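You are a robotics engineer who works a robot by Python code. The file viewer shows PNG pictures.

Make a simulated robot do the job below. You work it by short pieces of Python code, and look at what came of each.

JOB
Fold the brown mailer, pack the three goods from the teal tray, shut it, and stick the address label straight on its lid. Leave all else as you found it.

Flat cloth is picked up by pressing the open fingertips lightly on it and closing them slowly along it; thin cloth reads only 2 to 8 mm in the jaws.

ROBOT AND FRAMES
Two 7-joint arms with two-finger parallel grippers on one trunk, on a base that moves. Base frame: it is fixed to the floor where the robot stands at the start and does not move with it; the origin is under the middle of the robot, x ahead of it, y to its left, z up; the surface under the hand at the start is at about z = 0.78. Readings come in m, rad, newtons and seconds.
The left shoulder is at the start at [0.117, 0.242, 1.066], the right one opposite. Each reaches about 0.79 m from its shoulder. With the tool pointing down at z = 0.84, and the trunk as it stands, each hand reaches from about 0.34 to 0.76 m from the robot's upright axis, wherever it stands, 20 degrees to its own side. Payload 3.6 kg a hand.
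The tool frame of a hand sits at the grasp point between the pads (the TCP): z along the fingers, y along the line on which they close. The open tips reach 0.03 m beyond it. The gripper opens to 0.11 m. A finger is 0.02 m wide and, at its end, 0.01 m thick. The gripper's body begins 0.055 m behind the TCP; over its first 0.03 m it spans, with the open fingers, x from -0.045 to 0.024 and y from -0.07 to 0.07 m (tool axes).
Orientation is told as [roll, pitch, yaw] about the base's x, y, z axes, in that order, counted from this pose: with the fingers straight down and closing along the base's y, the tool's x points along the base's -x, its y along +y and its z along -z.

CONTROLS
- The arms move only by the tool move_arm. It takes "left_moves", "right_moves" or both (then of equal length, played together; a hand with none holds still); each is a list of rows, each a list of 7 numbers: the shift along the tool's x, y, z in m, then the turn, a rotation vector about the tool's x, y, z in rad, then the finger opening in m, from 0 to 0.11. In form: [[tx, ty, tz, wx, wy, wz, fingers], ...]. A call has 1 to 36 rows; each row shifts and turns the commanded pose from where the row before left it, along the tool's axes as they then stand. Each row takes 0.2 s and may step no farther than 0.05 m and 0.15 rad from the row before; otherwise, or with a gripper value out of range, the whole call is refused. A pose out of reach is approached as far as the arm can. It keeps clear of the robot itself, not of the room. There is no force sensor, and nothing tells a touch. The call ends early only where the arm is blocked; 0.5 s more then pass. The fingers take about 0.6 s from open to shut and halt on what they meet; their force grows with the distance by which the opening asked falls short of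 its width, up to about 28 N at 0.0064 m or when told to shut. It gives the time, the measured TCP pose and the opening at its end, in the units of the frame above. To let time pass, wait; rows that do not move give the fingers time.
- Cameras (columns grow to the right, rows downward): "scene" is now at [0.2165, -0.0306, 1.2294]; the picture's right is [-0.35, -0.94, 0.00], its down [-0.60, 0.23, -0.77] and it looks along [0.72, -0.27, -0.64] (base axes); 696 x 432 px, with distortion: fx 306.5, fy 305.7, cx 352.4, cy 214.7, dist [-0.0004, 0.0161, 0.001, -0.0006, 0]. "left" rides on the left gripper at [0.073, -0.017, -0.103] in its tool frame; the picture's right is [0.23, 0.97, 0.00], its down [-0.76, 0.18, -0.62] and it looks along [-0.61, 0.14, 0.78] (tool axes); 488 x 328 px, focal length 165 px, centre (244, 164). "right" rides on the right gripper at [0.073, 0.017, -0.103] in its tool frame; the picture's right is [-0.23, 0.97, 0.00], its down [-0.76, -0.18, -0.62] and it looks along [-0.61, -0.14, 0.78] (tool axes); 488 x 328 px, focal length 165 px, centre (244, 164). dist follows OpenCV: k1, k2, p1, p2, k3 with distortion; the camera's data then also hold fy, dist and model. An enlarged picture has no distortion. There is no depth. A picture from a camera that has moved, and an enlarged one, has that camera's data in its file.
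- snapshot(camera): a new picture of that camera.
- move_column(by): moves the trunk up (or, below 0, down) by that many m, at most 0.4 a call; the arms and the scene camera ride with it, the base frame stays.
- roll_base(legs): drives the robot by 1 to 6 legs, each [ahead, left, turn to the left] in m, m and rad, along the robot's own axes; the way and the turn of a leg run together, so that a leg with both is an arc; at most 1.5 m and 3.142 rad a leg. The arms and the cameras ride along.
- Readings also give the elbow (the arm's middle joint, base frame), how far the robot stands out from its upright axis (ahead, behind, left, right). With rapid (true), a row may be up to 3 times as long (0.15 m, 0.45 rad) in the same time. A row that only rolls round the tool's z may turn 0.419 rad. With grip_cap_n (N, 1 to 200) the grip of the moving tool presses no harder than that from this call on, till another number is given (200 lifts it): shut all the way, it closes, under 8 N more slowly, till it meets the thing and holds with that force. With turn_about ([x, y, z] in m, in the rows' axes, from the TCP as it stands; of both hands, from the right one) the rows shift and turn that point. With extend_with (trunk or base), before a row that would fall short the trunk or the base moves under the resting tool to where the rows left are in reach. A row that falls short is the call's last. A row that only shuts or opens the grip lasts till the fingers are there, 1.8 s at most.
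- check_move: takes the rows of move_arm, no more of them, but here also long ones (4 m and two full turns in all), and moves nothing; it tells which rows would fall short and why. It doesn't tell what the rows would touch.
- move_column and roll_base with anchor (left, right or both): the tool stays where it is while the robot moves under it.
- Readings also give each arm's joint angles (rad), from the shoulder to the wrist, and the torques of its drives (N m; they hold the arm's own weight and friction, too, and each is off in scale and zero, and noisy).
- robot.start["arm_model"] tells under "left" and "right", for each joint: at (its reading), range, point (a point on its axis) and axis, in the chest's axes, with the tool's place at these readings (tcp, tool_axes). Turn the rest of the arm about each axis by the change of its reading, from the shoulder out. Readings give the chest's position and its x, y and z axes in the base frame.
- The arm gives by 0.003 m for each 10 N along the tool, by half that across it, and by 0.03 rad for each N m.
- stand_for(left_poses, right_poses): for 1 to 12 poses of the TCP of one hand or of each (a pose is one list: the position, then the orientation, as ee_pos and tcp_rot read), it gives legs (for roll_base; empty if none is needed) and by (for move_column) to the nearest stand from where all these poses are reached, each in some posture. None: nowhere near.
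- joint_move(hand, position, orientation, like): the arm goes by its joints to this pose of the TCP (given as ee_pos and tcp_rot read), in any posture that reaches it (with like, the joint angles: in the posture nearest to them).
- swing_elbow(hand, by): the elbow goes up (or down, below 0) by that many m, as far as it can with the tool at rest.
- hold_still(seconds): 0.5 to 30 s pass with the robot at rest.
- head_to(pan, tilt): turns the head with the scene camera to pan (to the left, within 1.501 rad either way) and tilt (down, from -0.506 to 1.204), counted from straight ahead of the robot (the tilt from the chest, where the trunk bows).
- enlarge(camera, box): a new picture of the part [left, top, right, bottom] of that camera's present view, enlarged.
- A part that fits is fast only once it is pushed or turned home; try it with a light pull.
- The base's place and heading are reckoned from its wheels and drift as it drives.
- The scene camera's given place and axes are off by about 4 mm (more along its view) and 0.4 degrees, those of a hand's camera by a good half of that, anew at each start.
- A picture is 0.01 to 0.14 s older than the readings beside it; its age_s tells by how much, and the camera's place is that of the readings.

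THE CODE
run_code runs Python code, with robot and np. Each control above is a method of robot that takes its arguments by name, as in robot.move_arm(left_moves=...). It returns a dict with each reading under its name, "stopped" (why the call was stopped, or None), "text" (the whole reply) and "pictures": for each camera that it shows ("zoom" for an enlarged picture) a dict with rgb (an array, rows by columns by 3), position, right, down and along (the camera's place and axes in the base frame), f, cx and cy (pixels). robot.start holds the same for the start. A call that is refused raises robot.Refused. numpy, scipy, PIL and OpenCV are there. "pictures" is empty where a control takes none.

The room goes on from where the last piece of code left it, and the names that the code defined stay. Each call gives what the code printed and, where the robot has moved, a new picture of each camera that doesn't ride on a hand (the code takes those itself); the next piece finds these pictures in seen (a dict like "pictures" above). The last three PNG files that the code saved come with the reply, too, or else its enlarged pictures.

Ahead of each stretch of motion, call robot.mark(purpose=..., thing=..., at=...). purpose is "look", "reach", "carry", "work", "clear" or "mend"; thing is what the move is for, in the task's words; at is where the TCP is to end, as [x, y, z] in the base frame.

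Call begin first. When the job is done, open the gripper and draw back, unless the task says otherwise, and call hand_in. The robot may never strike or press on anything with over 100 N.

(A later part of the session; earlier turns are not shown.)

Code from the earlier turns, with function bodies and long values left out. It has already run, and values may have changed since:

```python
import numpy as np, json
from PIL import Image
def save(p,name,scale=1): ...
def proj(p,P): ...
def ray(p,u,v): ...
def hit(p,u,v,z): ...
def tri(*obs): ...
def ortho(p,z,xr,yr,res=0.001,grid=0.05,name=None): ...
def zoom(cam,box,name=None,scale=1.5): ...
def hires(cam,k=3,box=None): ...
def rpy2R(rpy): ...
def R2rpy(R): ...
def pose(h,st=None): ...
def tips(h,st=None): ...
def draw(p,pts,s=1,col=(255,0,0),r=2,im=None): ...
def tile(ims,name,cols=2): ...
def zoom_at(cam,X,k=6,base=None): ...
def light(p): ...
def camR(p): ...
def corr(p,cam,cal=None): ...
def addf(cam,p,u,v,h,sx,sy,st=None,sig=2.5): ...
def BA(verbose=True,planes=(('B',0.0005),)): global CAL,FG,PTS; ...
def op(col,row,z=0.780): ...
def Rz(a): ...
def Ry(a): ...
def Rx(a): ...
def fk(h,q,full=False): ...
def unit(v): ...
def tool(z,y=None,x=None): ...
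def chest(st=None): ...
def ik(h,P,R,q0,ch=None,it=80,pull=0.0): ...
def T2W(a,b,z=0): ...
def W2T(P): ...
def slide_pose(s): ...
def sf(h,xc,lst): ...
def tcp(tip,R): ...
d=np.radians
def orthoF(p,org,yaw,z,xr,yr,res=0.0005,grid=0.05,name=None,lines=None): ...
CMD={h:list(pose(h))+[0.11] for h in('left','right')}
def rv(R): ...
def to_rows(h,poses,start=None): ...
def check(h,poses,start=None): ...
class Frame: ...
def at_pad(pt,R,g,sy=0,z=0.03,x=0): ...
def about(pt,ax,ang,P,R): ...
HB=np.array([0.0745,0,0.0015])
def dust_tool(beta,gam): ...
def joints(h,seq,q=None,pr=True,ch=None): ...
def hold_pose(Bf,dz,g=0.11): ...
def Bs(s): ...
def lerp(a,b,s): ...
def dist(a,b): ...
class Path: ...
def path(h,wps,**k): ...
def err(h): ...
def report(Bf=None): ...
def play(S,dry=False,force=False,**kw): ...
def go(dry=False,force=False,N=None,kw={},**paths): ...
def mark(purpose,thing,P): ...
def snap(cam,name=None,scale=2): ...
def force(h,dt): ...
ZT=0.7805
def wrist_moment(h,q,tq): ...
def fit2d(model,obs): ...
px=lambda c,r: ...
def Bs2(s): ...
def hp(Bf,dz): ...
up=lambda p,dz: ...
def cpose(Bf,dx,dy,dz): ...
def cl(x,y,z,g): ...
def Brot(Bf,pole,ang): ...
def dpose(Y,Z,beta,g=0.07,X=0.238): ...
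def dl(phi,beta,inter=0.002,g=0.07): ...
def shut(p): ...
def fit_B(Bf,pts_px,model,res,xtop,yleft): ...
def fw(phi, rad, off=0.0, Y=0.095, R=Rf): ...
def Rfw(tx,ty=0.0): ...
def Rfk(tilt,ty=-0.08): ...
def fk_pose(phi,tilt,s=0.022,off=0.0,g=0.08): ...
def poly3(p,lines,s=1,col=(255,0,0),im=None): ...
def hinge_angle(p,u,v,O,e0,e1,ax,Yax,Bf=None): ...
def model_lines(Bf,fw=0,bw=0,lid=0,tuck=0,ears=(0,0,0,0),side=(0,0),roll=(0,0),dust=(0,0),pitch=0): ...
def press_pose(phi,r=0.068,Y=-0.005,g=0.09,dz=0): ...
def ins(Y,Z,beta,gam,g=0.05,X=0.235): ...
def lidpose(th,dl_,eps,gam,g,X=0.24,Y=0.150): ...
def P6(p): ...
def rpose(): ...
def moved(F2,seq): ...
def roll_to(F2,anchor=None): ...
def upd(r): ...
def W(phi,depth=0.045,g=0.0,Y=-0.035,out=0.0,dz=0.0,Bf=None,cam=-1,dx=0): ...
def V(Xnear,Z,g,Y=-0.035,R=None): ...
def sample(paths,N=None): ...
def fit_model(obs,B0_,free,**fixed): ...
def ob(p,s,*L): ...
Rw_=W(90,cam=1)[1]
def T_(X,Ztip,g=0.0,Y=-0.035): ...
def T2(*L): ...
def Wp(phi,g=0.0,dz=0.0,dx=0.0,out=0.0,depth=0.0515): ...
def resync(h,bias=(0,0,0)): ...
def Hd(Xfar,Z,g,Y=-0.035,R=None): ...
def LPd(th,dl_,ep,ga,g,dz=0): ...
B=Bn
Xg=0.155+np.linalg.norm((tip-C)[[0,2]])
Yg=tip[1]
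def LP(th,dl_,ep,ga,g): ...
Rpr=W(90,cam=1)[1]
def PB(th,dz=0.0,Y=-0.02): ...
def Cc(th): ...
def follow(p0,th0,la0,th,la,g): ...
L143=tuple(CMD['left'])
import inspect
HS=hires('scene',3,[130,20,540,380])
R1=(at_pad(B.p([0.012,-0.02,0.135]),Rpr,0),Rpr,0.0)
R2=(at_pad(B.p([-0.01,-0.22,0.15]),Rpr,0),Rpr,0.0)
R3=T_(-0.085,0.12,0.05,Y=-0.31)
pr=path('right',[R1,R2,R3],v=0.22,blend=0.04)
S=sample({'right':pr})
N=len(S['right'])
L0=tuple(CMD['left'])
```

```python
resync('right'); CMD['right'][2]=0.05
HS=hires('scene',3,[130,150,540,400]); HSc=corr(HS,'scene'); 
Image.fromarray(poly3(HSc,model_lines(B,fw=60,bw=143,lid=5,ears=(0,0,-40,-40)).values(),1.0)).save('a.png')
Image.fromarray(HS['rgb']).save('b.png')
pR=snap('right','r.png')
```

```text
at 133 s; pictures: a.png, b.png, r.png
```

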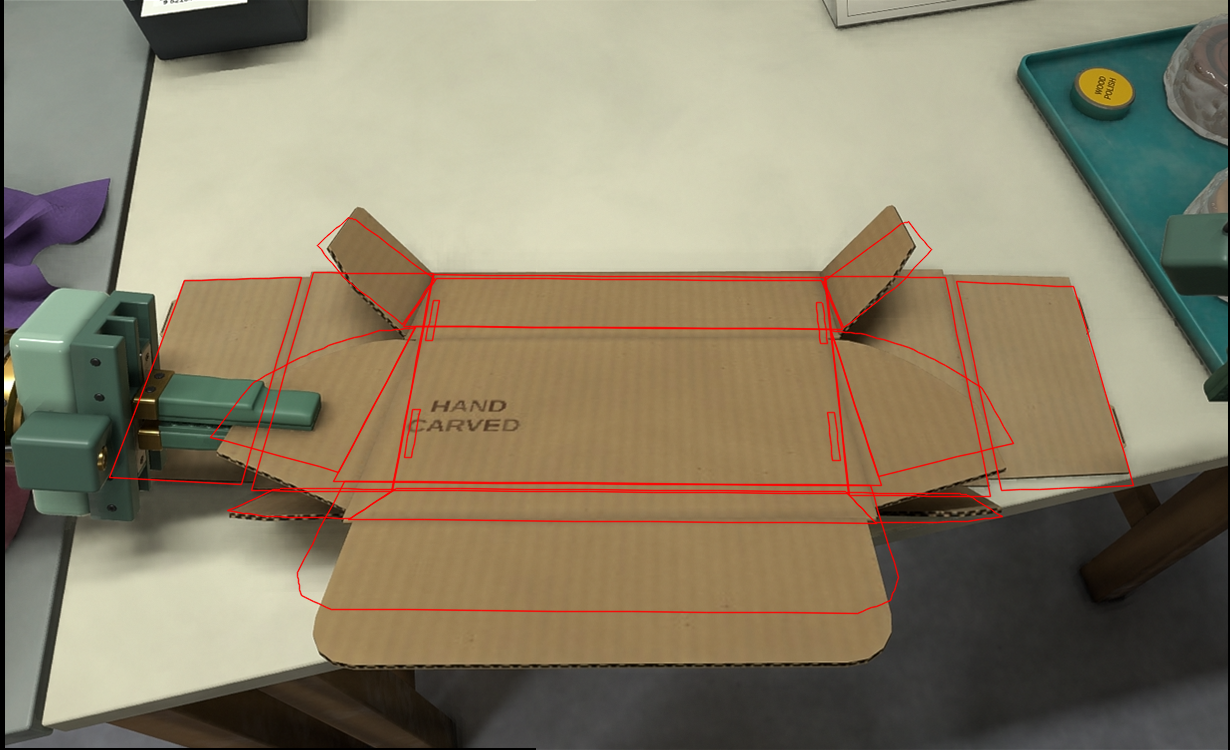

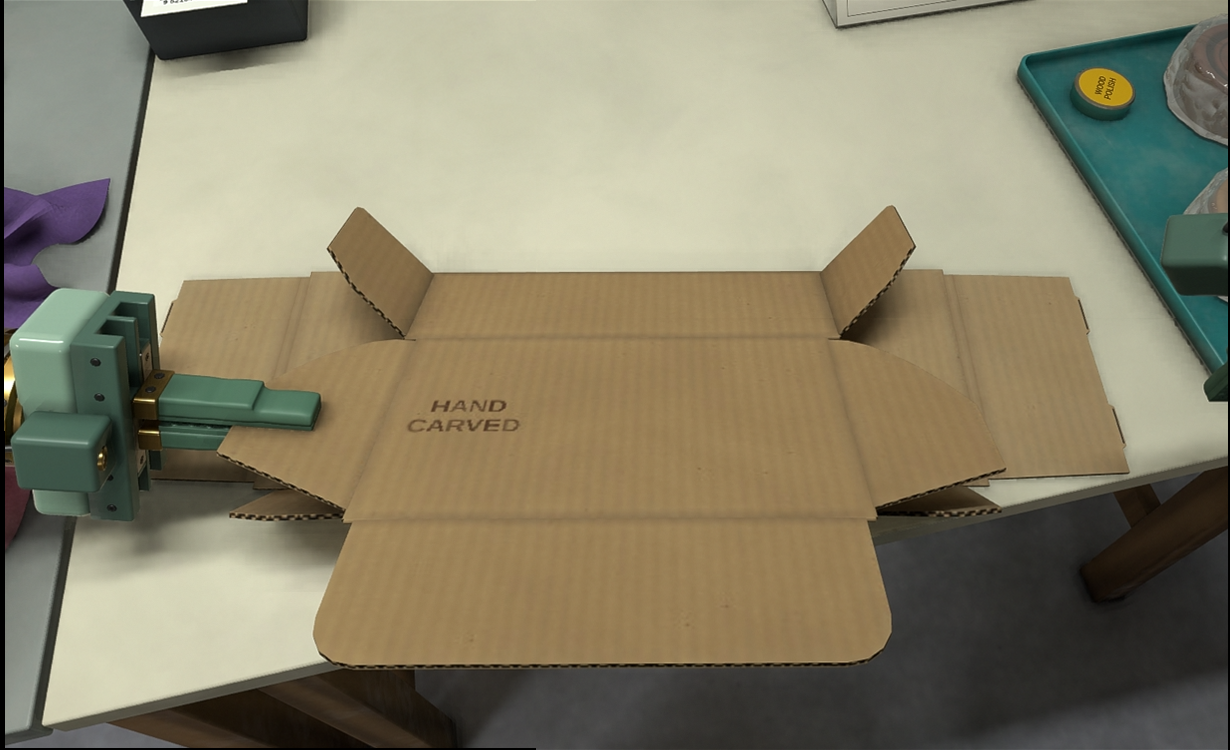

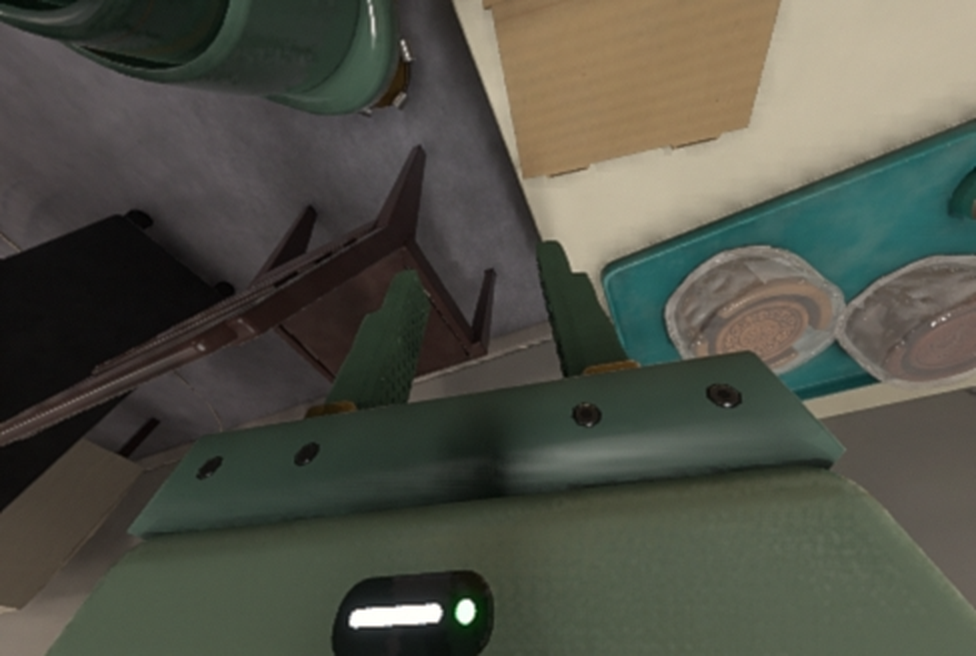

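```python
O=ob(HSc,1.0,('inL',2,184,280),('inL',3,308,277),('outL',2,312,272),('inR',2,1070,277),('inR',1,1129,473),('outR',2,943,270),('outR',1,989,486),
 ('bw',1,404,338),('bw',2,843,338),('lid',1,344,521),('lid',2,877,519),('eBL',2,361,206),('eBL',3,327,248),('eBR',2,889,205),('eBR',3,915,246),
 ('eFL',3,230,517),('eFR',3,1001,511),('dL',5,217,452),('dR',5,1005,470))
Bn,kw=fit_model(O,B,{'fw':60,'bw':145,'lid':10,'ears:2':-45,'ears:3':-45,'dust:0':0,'dust:1':0})
Image.fromarray(poly3(HSc,model_lines(Bn,**kw).values(),1.0)).save('a.png')
report(Bn)
# pad point in flat coordinates
P,R=pose('left'); pad=Bn.inv(P+R@np.array([0,0,0.03])); RB=Bn.R.T@R
Pq,Rq=about(HB,[0,-1,0],-d(kw['bw']),pad,RB); Pq,Rq=about([0.155,0,0.0015],[0,-1,0],-d(kw['lid']),Pq,Rq); print(Pq.round(4)); print(Rq.round(3))
```

```text
shift mm/deg [ 3.5 -0.1  0.7] {'fw': np.float64(56.4), 'bw': np.float64(151.5), 'lid': np.float64(2.0), 'ears:2': np.float64(-51.9), 'ears:3': np.float64(-52.4), 'dust:0': np.float64(-10.3), 'dust:1': np.float64(0.6)} res mm [-0.7, 0.1, -5.7, -1.1, -0.2, -0.6, -0.5, 0.5, 1.5, 0.4, -0.6, -0.5, 0.4, -0.1, 1.0, 1.4, -1.9, 0.5, 0.4, -0.0, 0.2, -0.1, -2.7, 0.4, 1.4, -1.2, 2.5, -0.2, -0.7, -1.3, 0.1, -0.8, 0.6, 0.9, 0.4, -0.0, 0.5, 0.1]
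left tcp [-68.  188.3  85.8] err mm [-2.3 -0.7  1. ] mrad [-11. -18.  -0.] g 0.0025 q [ 0.    0.58  0.03  1.83  2.49 -1.78 -2.03] elb [-0.35  0.39  0.13]
right tcp [ -95.5 -309.2  137.9] err mm [0. 0. 0.] mrad [0. 0. 0.] g 0.0503 q [ 1.77  1.3  -1.87  2.44 -2.26  1.67 -0.93] elb [-0.24 -0.56  0.39]
[ 0.237   0.1589 -0.0024]
[[-0.996 -0.009 -0.089]
 [ 0.089 -0.177 -0.98 ]
 [-0.007 -0.984  0.177]]
at 133 s; pictures: a.png
```

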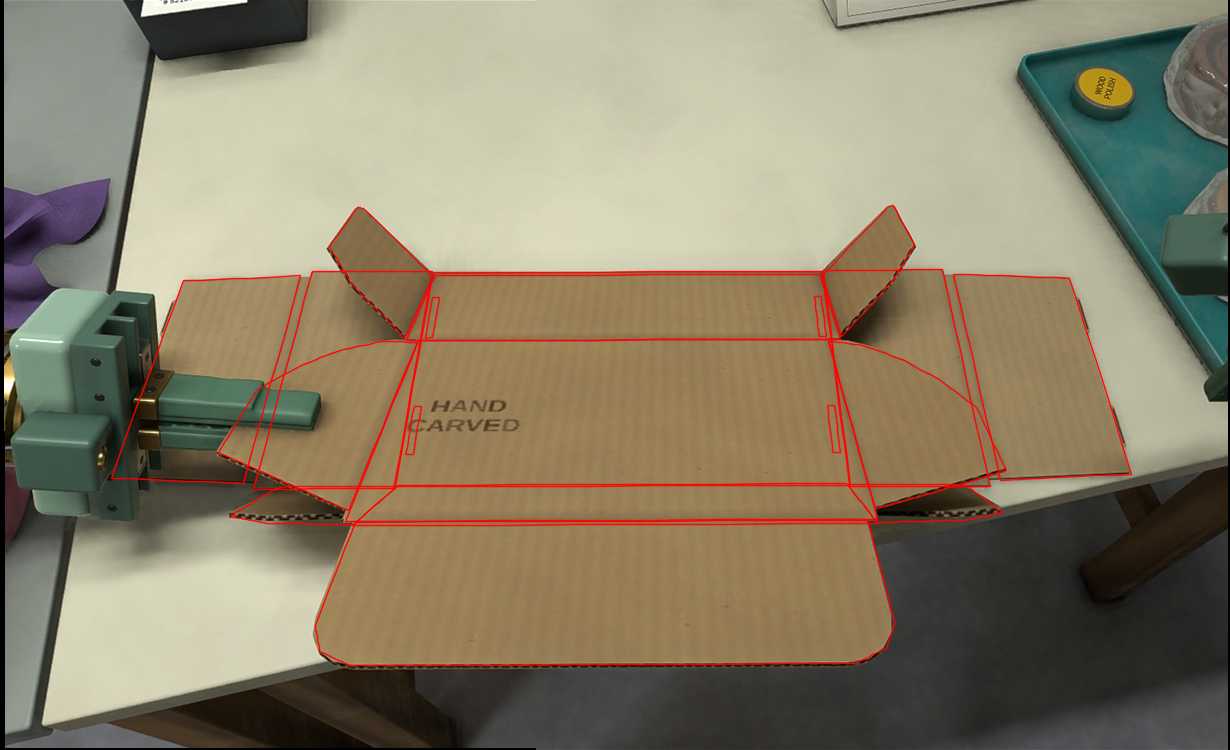

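```python
B=Bn
def swingL(p0,dth,g):
    P=B.inv(p0[0]); R=B.R.T@p0[1]
    P,R=about(HB,[0,-1,0],d(dth),P,R); return B.pose(P,R,g)
Lq0=tuple(CMD['left']); TH0=151.5
def LS(th,g,ep=None):
    return LP(th,2.0,0,-4,g)
print(B.inv(LS(151.5,0)[0]),B.inv(Lq0[0]),(B.R.T@LS(151.5,0)[1]).round(3))
wps=[lerp(swingL(Lq0,th-TH0,g),LS(th,g),u) for th,g,u in ((140,0.006,0.3),(128,0.012,0.6),(116,0.018,0.9),(106,0.022,1.0))]
mark('work','brown mailer: back wall',wps[-1][0])
r=go(left=path('left',wps,v=0.12,w=0.5))
report(B)
HS=hires('scene',3,[130,60,540,400]); HSc=corr(HS,'scene'); 
Image.fromarray(poly3(HSc,model_lines(B,fw=56.4,bw=106,lid=2,ears=(0,0,-30,-30)).values(),1.0)).save('a.png')
pL=snap('left','l.png')
```

```text
[-0.07054662  0.1885415   0.07695681] [-0.06563661  0.188957    0.0848396 ] [[ 0.893  0.446  0.062]
 [ 0.07   0.    -0.998]
 [-0.445  0.895 -0.031]]
10 rows, t= 135.9
left tcp [ 66.5 179.6 156.8] err mm [-1.8 -1.6 -1. ] mrad [ 0. -5.  1.] g 0.0217 q [ 0.38  0.72 -0.25  1.64  2.7  -1.59 -1.3 ] elb [-0.17  0.47  0.16]
right tcp [-152.9 -280.3  136.9] err mm [ 1.4  0.1 -1. ] mrad [-2.  2. -0.] g 0.0503 q [ 1.77  1.3  -1.87  2.44 -2.26  1.68 -0.93] elb [-0.34 -0.49  0.38]
left tcp [ 25.2 186.6 156.8] err mm [-1.5 -1.9 -1. ] mrad [ 1. -5.  1.] g 0.0217 q [ 0.38  0.72 -0.25  1.64  2.7  -1.59 -1.3 ] elb [-0.27  0.42  0.16]
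right tcp [ -94.1 -308.8  136.9] err mm [ 1.3  0.4 -1. ] mrad [-2.  2. -0.] g 0.0503 q [ 1.77  1.3  -1.87  2.44 -2.26  1.68 -0.93] elb [-0.23 -0.56  0.38]
at 136 s; pictures: scene, a.png, l.png
```

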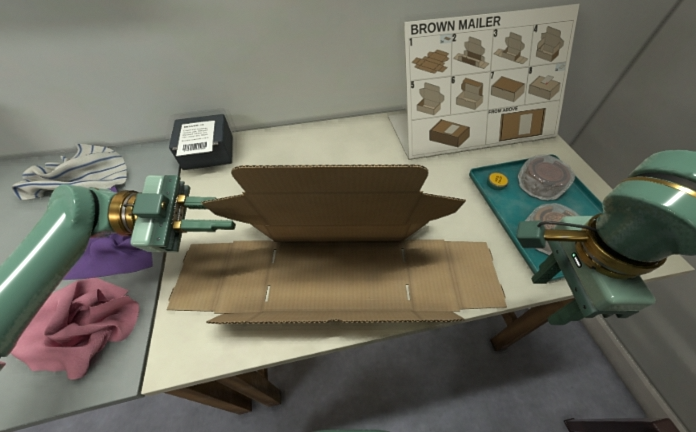

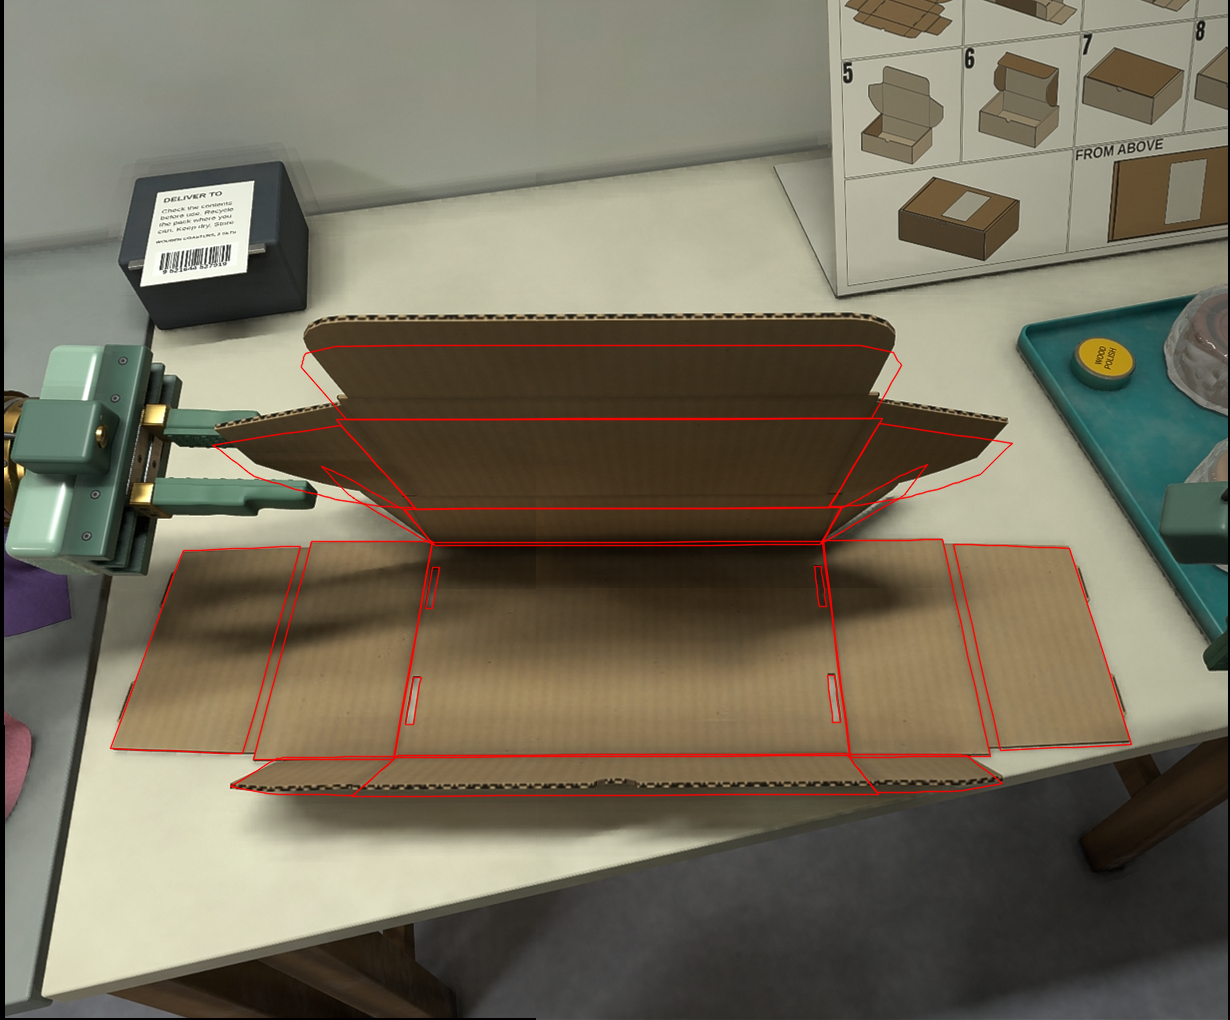

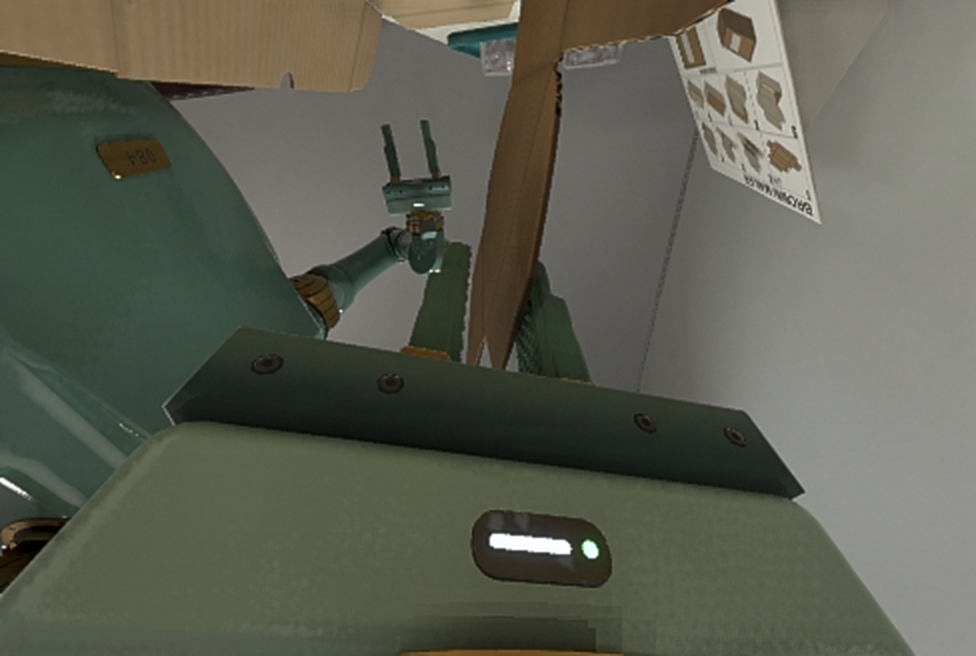

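```python
O=ob(HSc,1.0,('inL',2,184,550),('inL',1,111,747),('outL',2,312,542),('outL',1,254,760),('inR',2,1070,547),('inR',1,1129,742),('outR',2,943,540),('outR',1,989,755),
 ('lid',1,339,395),('lid',2,880,395),('eFL',3,231,785),('eFR',3,1002,778),('fw',1,352,789),('fw',2,880,785),('dL',5,215,427),('dR',5,1007,420))
Bn,kw=fit_model(O,B,{'fw':60,'bw':102,'dust:0':0},lid=2)
print({k:[ (np.round(j['range'],2).tolist()) for j in v['joints']] for k,v in robot.start['arm_model'].items() if isinstance(v,dict) and 'joints' in v})
```

```text
shift mm/deg [ 0.4 -0.3  0.1] {'fw': np.float64(58.3), 'bw': np.float64(102.9), 'dust:0': np.float64(1.0)} res mm [-0.9, 0.4, -0.2, 0.8, -0.3, -0.6, -0.5, -0.7, -0.5, -0.2, 1.7, 0.4, -0.6, -1.0, 0.7, -0.0, 0.3, -0.1, -0.2, -0.9, -0.2, -1.9, 0.2, -0.3, 0.3, 0.5, -1.0, 1.0, 0.4, 0.1, 1.1, 1.1]
{}
at 136 s; pictures: none, as the robot has not moved
```

```python
B=Bn; YR=-0.05
def WR(phi,g=0.0,out=0.0,depth=0.0515,dz=0.0,dx=0.0,Y=None): return W(phi,depth,g,Y=YR if Y is None else Y,cam=1,out=out,dz=dz,dx=dx)
a0=WR(80,0.05,out=0.026,depth=-0.035,Y=-0.12); a1=WR(78,0.046,out=0.024,depth=-0.012); a2=WR(78,0.04,out=0.022,depth=0.03); a3=WR(78,0.026,out=0.019)
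a4=WR(83,0.010,out=0.009); a5=WR(88,0.0)
pr=path('right',[a0,a1,a2,a3,a4,a5],v=[0.22,0.18,0.12,0.08,0.06,0.06],blend=0.015)
S=sample({'right':pr}); N=len(S['right'])
pl=path('left',[LS(95,0.03),LS(84,0.04)],v=0.1,w=0.5); SL=sample({'left':pl})['left']
S['left']=SL+[SL[-1]]*(N-len(SL))
print(N,len(SL)); play(S,dry=True)
joints('right',[a0,a1,a3,a5]);
```

```text
13 6
13 rows: right hand would fall short: row 3, 4, 5 (row 3: joint 4 at its end (1 is at the shoulder); short by 0.044 m and 0.052 rad; another posture of the arm reaches the last pose; with extend_with the robot looks for a place from which the rows are in reach)
[ 1.78  0.49 -1.89  2.49 -2.48  1.73 -0.04] 0.0075 elbow [-0.132 -0.361  0.394]
[ 1.74  0.2  -1.92  2.33 -2.51  1.73  0.08] 0.0 elbow [-0.092 -0.282  0.381]
[ 1.67  0.18 -2.08  2.19 -2.59  1.56  0.12] 0.0002 elbow [-0.092 -0.277  0.356]
[ 1.54  0.31 -1.86  2.04 -2.42  1.63 -0.26] 0.0 elbow [-0.111 -0.309  0.322]
at 136 s; pictures: scene
```

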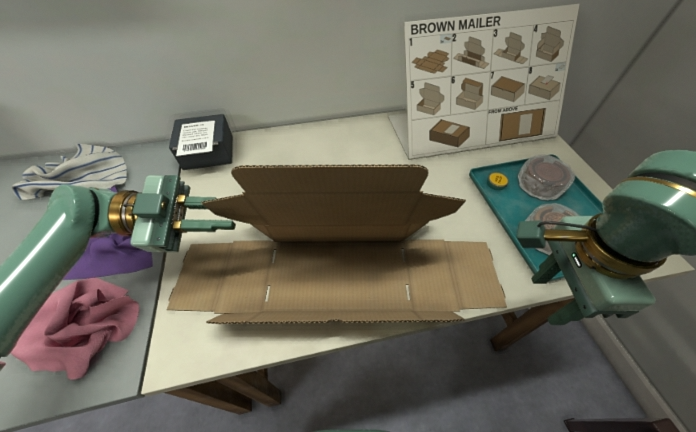

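```python
a0=T_(-0.085,0.098,0.05,Y=-0.15); a1=WR(82,0.05,out=0.026,depth=-0.005,Y=-0.06); a2=WR(79,0.044,out=0.023,depth=0.03); a3=WR(79,0.027,out=0.020)
a4=WR(83.5,0.010,out=0.009); a5=WR(88,0.0)
pr=path('right',[a0,a1,a2,a3,a4,a5],v=[0.22,0.18,0.12,0.08,0.06,0.06],blend=0.015)
S=sample({'right':pr}); N=len(S['right'])
S['left']=SL+[SL[-1]]*(N-len(SL))
mark('reach','brown mailer: front wall',a5[0])
r=play(S)
if r:
    report(B)
    HS=hires('scene',3,[130,60,540,400]); HSc=corr(HS,'scene'); 
    Image.fromarray(poly3(HSc,model_lines(B,fw=88,bw=85,lid=2,ears=(0,0,-30,-30)).values(),1.0)).save('a.png')
    pL=snap('left','l.png')
```

```text
13 rows, t= 139.0
left tcp [127.8 167.5 165.5] err mm [-1.4 -0.6  1.1] mrad [-0.  2.  3.] g 0.0399 q [ 0.66  0.67 -0.4   1.35  2.76 -1.7  -0.91] elb [-0.11  0.44  0.18]
right tcp [-81.4 -30.6  60.2] err mm [ 0.3  0.6 -0.3] mrad [-2.  3.  3.] g 0.0029 q [ 1.52  0.3  -1.84  2.04 -2.44  1.66 -0.27] elb [-0.11 -0.31  0.31]
left tcp [ 87.5 187.6 165.5] err mm [-1.2 -0.9  1.1] mrad [-0.  2.  3.] g 0.0399 q [ 0.66  0.67 -0.4   1.35  2.76 -1.7  -0.91] elb [-0.2   0.4   0.18]
right tcp [-76.4 -49.3  60.2] err mm [ 0.2  0.7 -0.3] mrad [-3.  3.  3.] g 0.0029 q [ 1.52  0.3  -1.84  2.04 -2.44  1.66 -0.27] elb [-0.05 -0.33  0.31]
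at 139 s; pictures: scene, a.png, l.png
```

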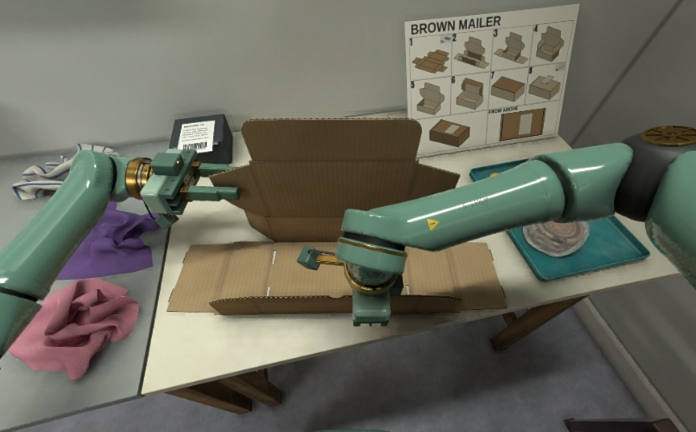

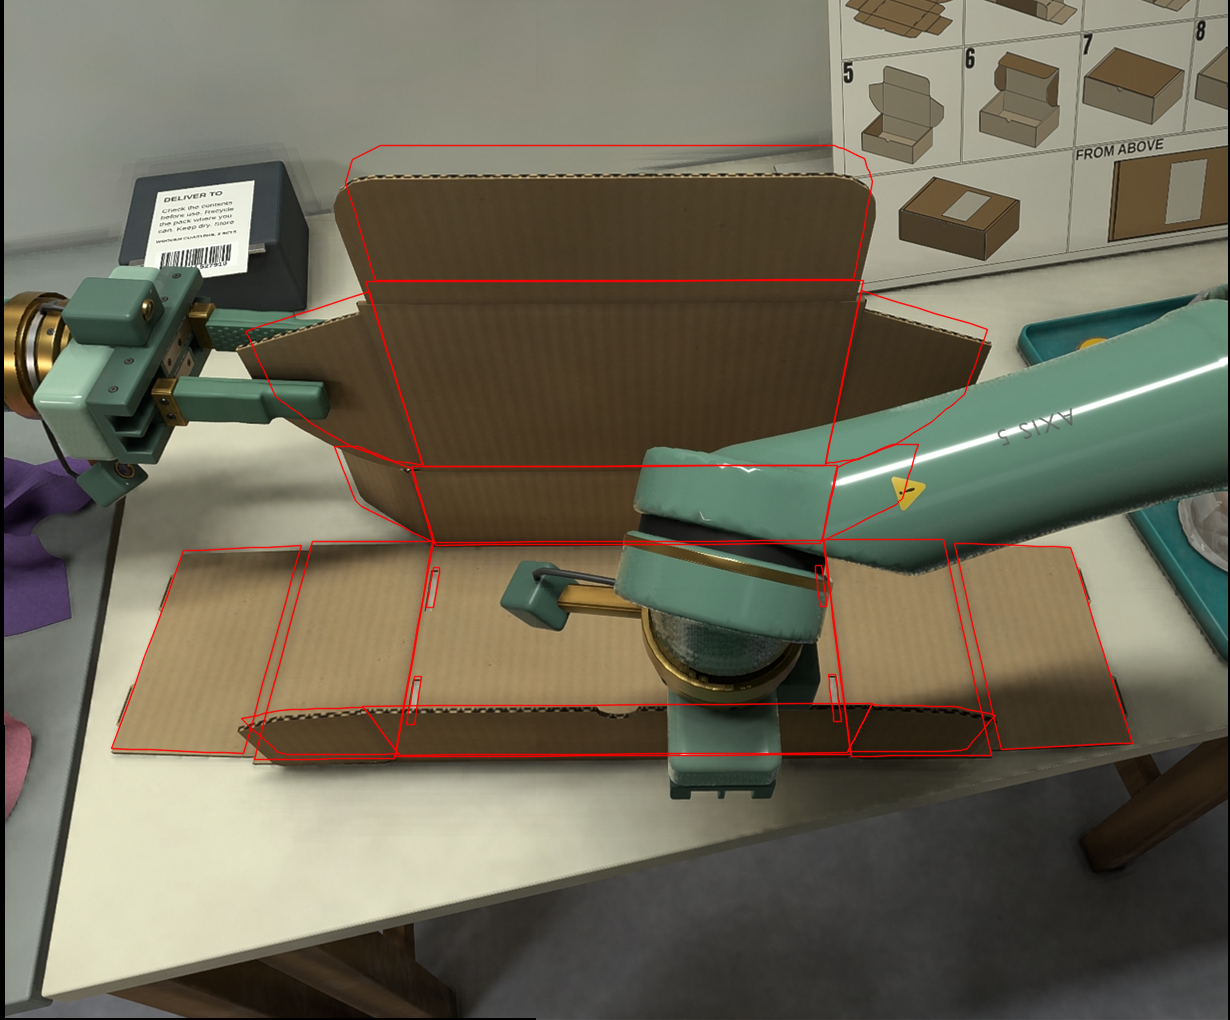

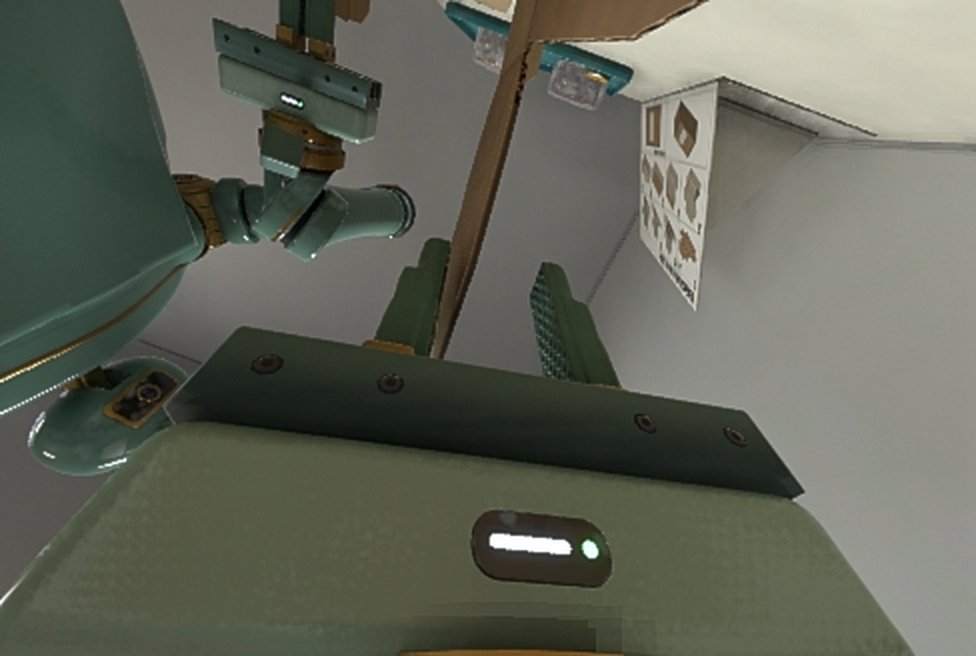

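```python
Z=zoom('scene',[200,170,300,260],'a.png',1)
print(Z['rgb'].shape)
Image.fromarray(HS['rgb']).save('b.png')
```

```text
(434, 696, 3)
at 139 s; pictures: a.png, b.png
```

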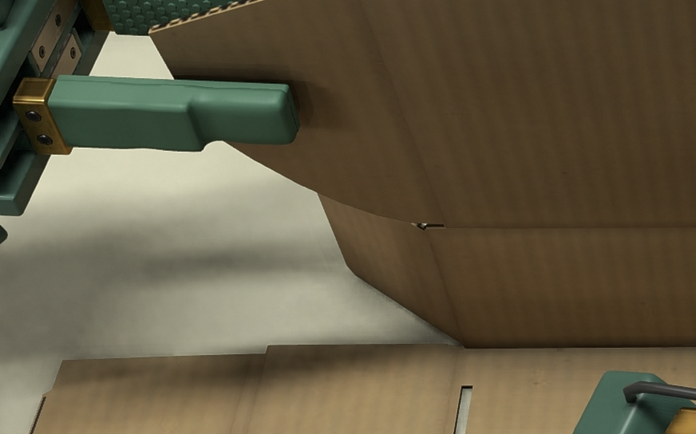

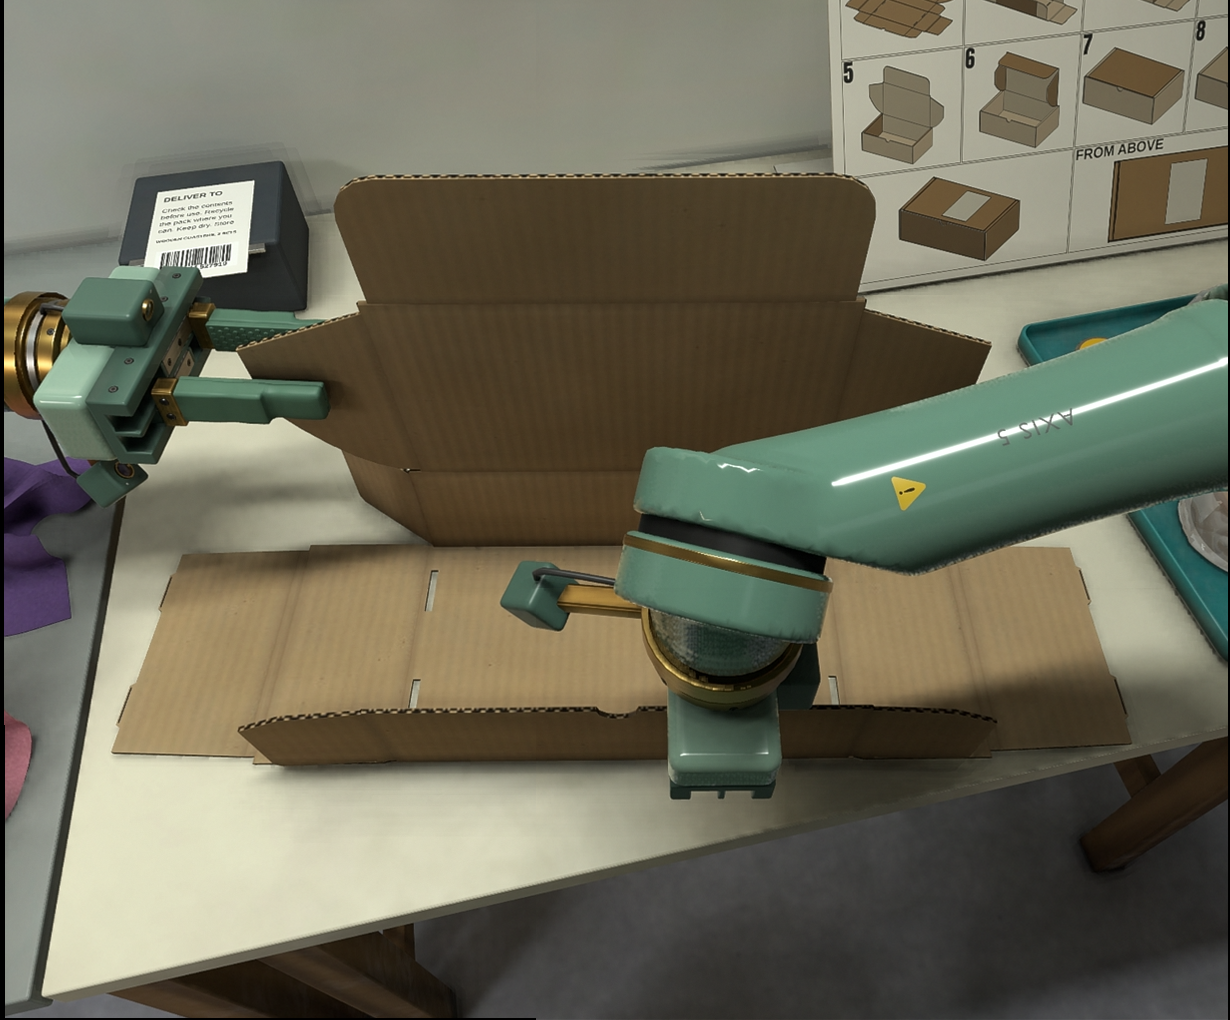

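```python
O=ob(HSc,1.0,('inL',2,183,554),('inL',1,111,752),('outL',2,311,546),('outL',1,253,764),('inR',2,1070,548),('inR',1,1129,743),('outR',1,991,757),
 ('lid',1,358,302),('lid',2,866,298),('eFL',3,240,728),('eFR',3,996,720),('dL',5,237,348),('dR',5,991,343),('bw',1,405,470),('eBL',2,360,497),('eBL',1,366,502))
Bn,kw=fit_model(O,B,{'fw':88,'bw':90,'lid':0,'dust:0':0,'ears:2':-35})
B=Bn; KW=dict(kw)
# hand model as point cloud (tool frame) for clearance checks
def boxpts(x0,x1,y0,y1,z0,z1,st=0.006):
    ax=[np.linspace(a,b,max(2,int(abs(b-a)/st)+1)) for a,b in ((x0,x1),(y0,y1),(z0,z1))]
    G=np.stack(np.meshgrid(*ax,indexing='ij'),-1).reshape(-1,3)
    m=np.zeros(len(G),bool)
    for k,(a,b) in enumerate(((x0,x1),(y0,y1),(z0,z1))): m|=np.isclose(G[:,k],a)|np.isclose(G[:,k],b)
    return G[m]
def hand_parts(h,g):
    s=-1 if h=='left' else 1
    parts={'body':boxpts(-0.045,0.024,-0.07,0.07,-0.11,-0.055),'cam':boxpts(0.055,0.095,s*0.017-0.02,s*0.017+0.02,-0.125,-0.085),'box':boxpts(-0.068,-0.04,-0.025,0.025,-0.16,-0.10),'wrist':boxpts(-0.04,0.04,-0.04,0.04,-0.24,-0.11,0.01)}
    for n,sg in (('f+',1),('f-',-1)):
        parts[n]=np.vstack([boxpts(-0.01,0.01,sg*g/2,sg*(g/2+0.01),0.0,0.03,0.003),boxpts(-0.01,0.01,sg*g/2,sg*(g/2+0.016),-0.055,0.0,0.004)])
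    return parts
def hand_cloud(h,p,Bf=None):
    P,R,g=p; out={k:v@R.T+P for k,v in hand_parts(h,g).items()}
    return out
from scipy.spatial import cKDTree
from matplotlib.path import Path as MPath
```

```text
shift mm/deg [-1.8  0.1  0.2] {'fw': np.float64(85.9), 'bw': np.float64(85.7), 'lid': np.float64(5.9), 'dust:0': np.float64(0.4), 'ears:2': np.float64(-35.6)} res mm [-1.4, 0.0, -1.1, 0.7, -0.4, -1.2, -0.2, -0.4, -0.4, -0.5, 2.5, 0.3, 0.2, -0.4, 0.4, -0.3, -0.1, 0.4, -0.5, -0.4, 0.2, 0.2, 0.3, 0.1, -0.1, 0.1, 2.9, 0.3, 0.1, -0.6, -0.4, 0.2]
Traceback (most recent call last):
  File "code87", line 22, in <module>
    from matplotlib.path import Path as MPath
ModuleNotFoundError: No module named 'matplotlib'
at 139 s; pictures: none, as the robot has not moved
```

```python
import cv2
def panel_cloud(L,st=0.004):
    P=L[:-1]; c=P.mean(0); U,S_,Vt=np.linalg.svd(P-c); q=(P-c)@Vt[:2].T
    xs=np.arange(q[:,0].min(),q[:,0].max(),st); ys=np.arange(q[:,1].min(),q[:,1].max(),st)
    G=np.stack(np.meshgrid(xs,ys),-1).reshape(-1,2); cont=(q*1000).astype(np.float32)
    m=np.array([cv2.pointPolygonTest(cont,(float(a*1000),float(b*1000)),False)>=0 for a,b in G])
    E=np.vstack([np.linspace(L[i],L[i+1],max(2,int(np.linalg.norm(L[i+1]-L[i])/0.003))) for i in range(len(L)-1)])
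    return np.vstack([G[m]@Vt[:2]+c,E]) if m.any() else E
def trees(Bf,only=None,**kw):
    return {k:cKDTree(panel_cloud(L)) for k,L in model_lines(Bf,**kw).items() if not k.startswith('slot') and (only is None or k in only)}
def clear(h,p,T,lim=0.012,other=None):
    out=[]
    C=hand_cloud(h,p)
    for n,pts in C.items():
        for k,t in T.items():
            dd=t.query(pts,distance_upper_bound=lim)[0].min()
            if dd<lim: out.append('%s-%s %.0f'%(n,k,dd*1000))
        if other is not None:
            for k,v in other.items():
                dd=cKDTree(v).query(pts,distance_upper_bound=0.02)[0].min()
                if dd<0.02: out.append('%s-OTHER.%s %.0f'%(n,k,dd*1000))
    zmin=min(((v[:,2].min()-ZT),k) for k,v in C.items() if k[0]!='f')
    return 'zmin %s %.0f | '%(zmin[1],zmin[0]*1000)+', '.join(out)
def rod(X,Y,Z,beta,gam,g=0.0,side=1):
    R=dust_tool(d(beta),d(gam))
    return B.pose(at_pad([X,Y,Z],R,g),R,g)
def ear_pose(e,front=False,r=0.046,Z=0.04,beta=58,gam=0,off=0.0115,bw=88):
    # centre of the closed finger tips behind the ear's outer face
    sx=-1 if front else 1
    hx=0.0745+Z/np.tan(d(bw))
    X=hx-r*np.sin(d(e))+off*np.cos(d(e)); Y=0.1325+r*np.cos(d(e))+off*np.sin(d(e))
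    return rod(sx*X,Y,Z,beta,sx*gam)
seq=[(-38,dict(gam=-10,r=0.052,off=0.02)),(-20,dict(gam=-5,r=0.05,off=0.013)),(10,dict(r=0.047)),(45,dict(r=0.046,gam=5)),(90,dict(gam=12,off=0.007)),(120,dict(gam=20,off=0.008)),(145,dict(gam=28,off=0.009))]
oth=hand_cloud('right',CMD['right'])
EB=[]
for e,k in seq:
    p=ear_pose(e,**k); EB.append(p)
    T=trees(B,fw=87,bw=88,lid=6,ears=(0,0,max(e,-36),-36))
    print(e,np.round(B.inv(p[0]+p[1][:,2]*0.03),3),clear('left',p,T,other=oth))
joints('left',EB);
```

```text
-38 [0.124 0.161 0.04 ] zmin body 26 | f+-eBL 3, f--eBL 2
-20 [0.105 0.175 0.04 ] zmin body 26 | f+-eBL 1, f--eBL 0
10 [0.079 0.181 0.04 ] zmin body 26 | f+-eBL 4, f--eBL 2
45 [0.052 0.173 0.04 ] zmin body 26 | f+-eBL 6, f--eBL 2
90 [0.03 0.14 0.04] zmin body 26 | body-dL 5, f+-eBL 7, f--eBL 2
120 [0.032 0.116 0.04 ] zmin body 26 | body-dL 9, f+-eBL 8, f--eBL 3
145 [0.042 0.1   0.04 ] zmin body 26 | body-dL 6, f+-eBL 6, f--eBL 3
[ 1.13  0.65 -1.19  0.93  2.72 -1.62  0.29] 0.0 elbow [-0.033  0.406  0.247]
[ 1.09  0.79 -1.23  1.15  2.7  -1.42  0.27] 0.0001 elbow [-0.053  0.448  0.252]
[ 1.06  0.94 -1.3   1.37  2.69 -1.19  0.23] 0.0001 elbow [-0.076  0.486  0.265]
[ 1.08  1.06 -1.43  1.59  2.66 -0.93  0.19] 0.0 elbow [-0.093  0.512  0.283]
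[ 1.21  1.1  -1.69  1.81  2.6  -0.54  0.15] 0.0 elbow [-0.092  0.519  0.302]
[ 1.34  1.07 -1.89  1.92  2.54 -0.21  0.14] 0.0002 elbow [-0.079  0.512  0.314]
[ 1.46  1.   -2.06  1.98  2.52  0.09  0.14] 0.0001 elbow [-0.061  0.496  0.323]
at 139 s; pictures: none, as the robot has not moved
```

```python
L0=tuple(CMD['left'])
def shiftB(p,dx=0,dy=0,dz=0,g=None): return (p[0]+B.R@np.array([dx,dy,dz]),p[1],p[2] if g is None else g)
e0=shiftB(L0,0.03,0.055,-0.005,0.035)
e1=rod(0.14,0.215,0.075,66,-8,0.0)
seq=[(-38,dict(gam=-8,r=0.062,off=0.024)),(-20,dict(gam=-5,r=0.057,off=0.014)),(10,dict(r=0.056)),(45,dict(r=0.055,gam=5,off=0.01)),(70,dict(r=0.053,gam=9,off=0.008)),(95,dict(gam=14,r=0.05,off=0.007)),(125,dict(gam=22,r=0.049,off=0.007)),(152,dict(gam=30,r=0.048,off=0.008))]
EB=[ear_pose(e,**k) for e,k in seq]
pl=path('left',[e0,e1]+EB,v=[0.15,0.2,0.15]+[0.09]*7,w=0.7,blend=[0.02,0.02]+[0.008]*7)
S=sample({'left':pl}); N=len(S['left'])
T=trees(B,fw=87,bw=86,lid=6,ears=(0,0,-36,-36))
for p in S['left'][:16]: print(np.round(B.inv(p[0]+p[1][:,2]*0.03),3),round(p[2],3),clear('left',p,T))
R0=tuple(CMD['right']); Rp=WR(88.5,0.0,dz=-0.002)
Rp=shiftB(R0,0,0,-0.002)
S['right']=[lerp(R0,Rp,min(1,(i+1)/4)) for i in range(N)]
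print(N); play(S,dry=True)
```

```text
[0.096 0.168 0.161] 0.039 zmin cam 75 | f--dL 0
[0.11  0.192 0.159] 0.037 zmin cam 72 | f--dL 4
[0.122 0.211 0.152] 0.033 zmin cam 69 | 
[0.125 0.213 0.145] 0.03 zmin cam 68 | 
[0.127 0.213 0.137] 0.027 zmin cam 69 | 
[0.129 0.213 0.13 ] 0.023 zmin cam 71 | 
[0.131 0.214 0.122] 0.02 zmin cam 75 | 
[0.133 0.214 0.115] 0.017 zmin body 73 | 
[0.134 0.214 0.107] 0.014 zmin body 65 | 
[0.136 0.214 0.1  ] 0.011 zmin body 59 | 
[0.137 0.214 0.093] 0.008 zmin body 54 | 
[0.138 0.215 0.085] 0.005 zmin body 50 | 
[0.139 0.212 0.076] 0.002 zmin body 46 | 
[0.137 0.193 0.059] 0.0 zmin body 37 | f+-eBL 10, f--eBL 9
[0.133 0.17  0.042] 0.0 zmin body 27 | f+-eBL 8, f--eBL 7
[0.118 0.176 0.04 ] 0.0 zmin body 26 | f+-eBL 1, f--eBL 1
27
27 rows: every row is in reach
at 139 s; pictures: scene
```

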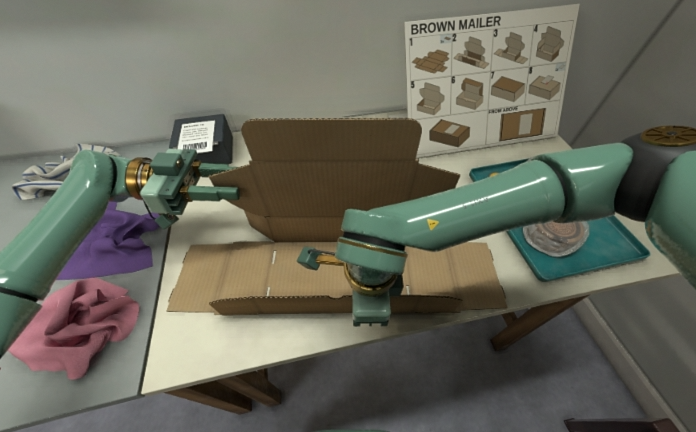

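```python
mark('work','brown mailer: back left ear',EB[-1][0])
for i,p in enumerate(S['left'][15:],15): print(i,np.round(B.inv(p[0]+p[1][:,2]*0.03),3))
K=22
S1={h:S[h][:K] for h in S}; S2={'left':S['left'][K:]}
r=play(S1)
def look(name='a.png',box=[130,60,540,400],**kw):
    global HS,HSc
    HS=hires('scene',3,box); HSc=corr(HS,'scene')
    Image.fromarray(poly3(HSc,model_lines(B,**kw).values(),1.0) if kw else HS['rgb']).save(name)
report(B); look(fw=87,bw=88,lid=6,ears=(0,0,80,-36)); pL=snap('left','l.png')
```

```text
15 [0.118 0.176 0.04 ]
16 [0.103 0.183 0.04 ]
17 [0.087 0.187 0.04 ]
18 [0.071 0.188 0.04 ]
19 [0.056 0.182 0.04 ]
20 [0.042 0.175 0.04 ]
21 [0.032 0.162 0.04 ]
22 [0.027 0.146 0.04 ]
23 [0.027 0.129 0.04 ]
24 [0.032 0.113 0.04 ]
25 [0.042 0.099 0.04 ]
26 [0.046 0.094 0.04 ]
22 rows, t= 144.5
left tcp [ 66.4 179.6  55.1] err mm [-0.5 -0.1 -0.8] mrad [-2. -6.  5.] g 0.0 q [ 0.38  0.85 -0.47  1.74  2.14 -1.25  0.66] elb [-0.17  0.49  0.18]
right tcp [-82.1 -30.2  57.6] err mm [-0.4  1.  -0.9] mrad [-0. -1.  3.] g 0.0029 q [ 1.51  0.3  -1.84  2.04 -2.45  1.66 -0.27] elb [-0.11 -0.31  0.31]
left tcp [ 27.5 186.6  55.1] err mm [-0.5 -0.2 -0.8] mrad [-1. -6.  5.] g 0.0 q [ 0.38  0.85 -0.47  1.74  2.14 -1.25  0.66] elb [-0.27  0.45  0.18]
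right tcp [-75.6 -48.9  57.6] err mm [-0.6  0.9 -0.9] mrad [-0. -1.  3.] g 0.0029 q [ 1.51  0.3  -1.84  2.04 -2.45  1.66 -0.27] elb [-0.05 -0.33  0.31]
at 144 s; pictures: scene, a.png, l.png
```

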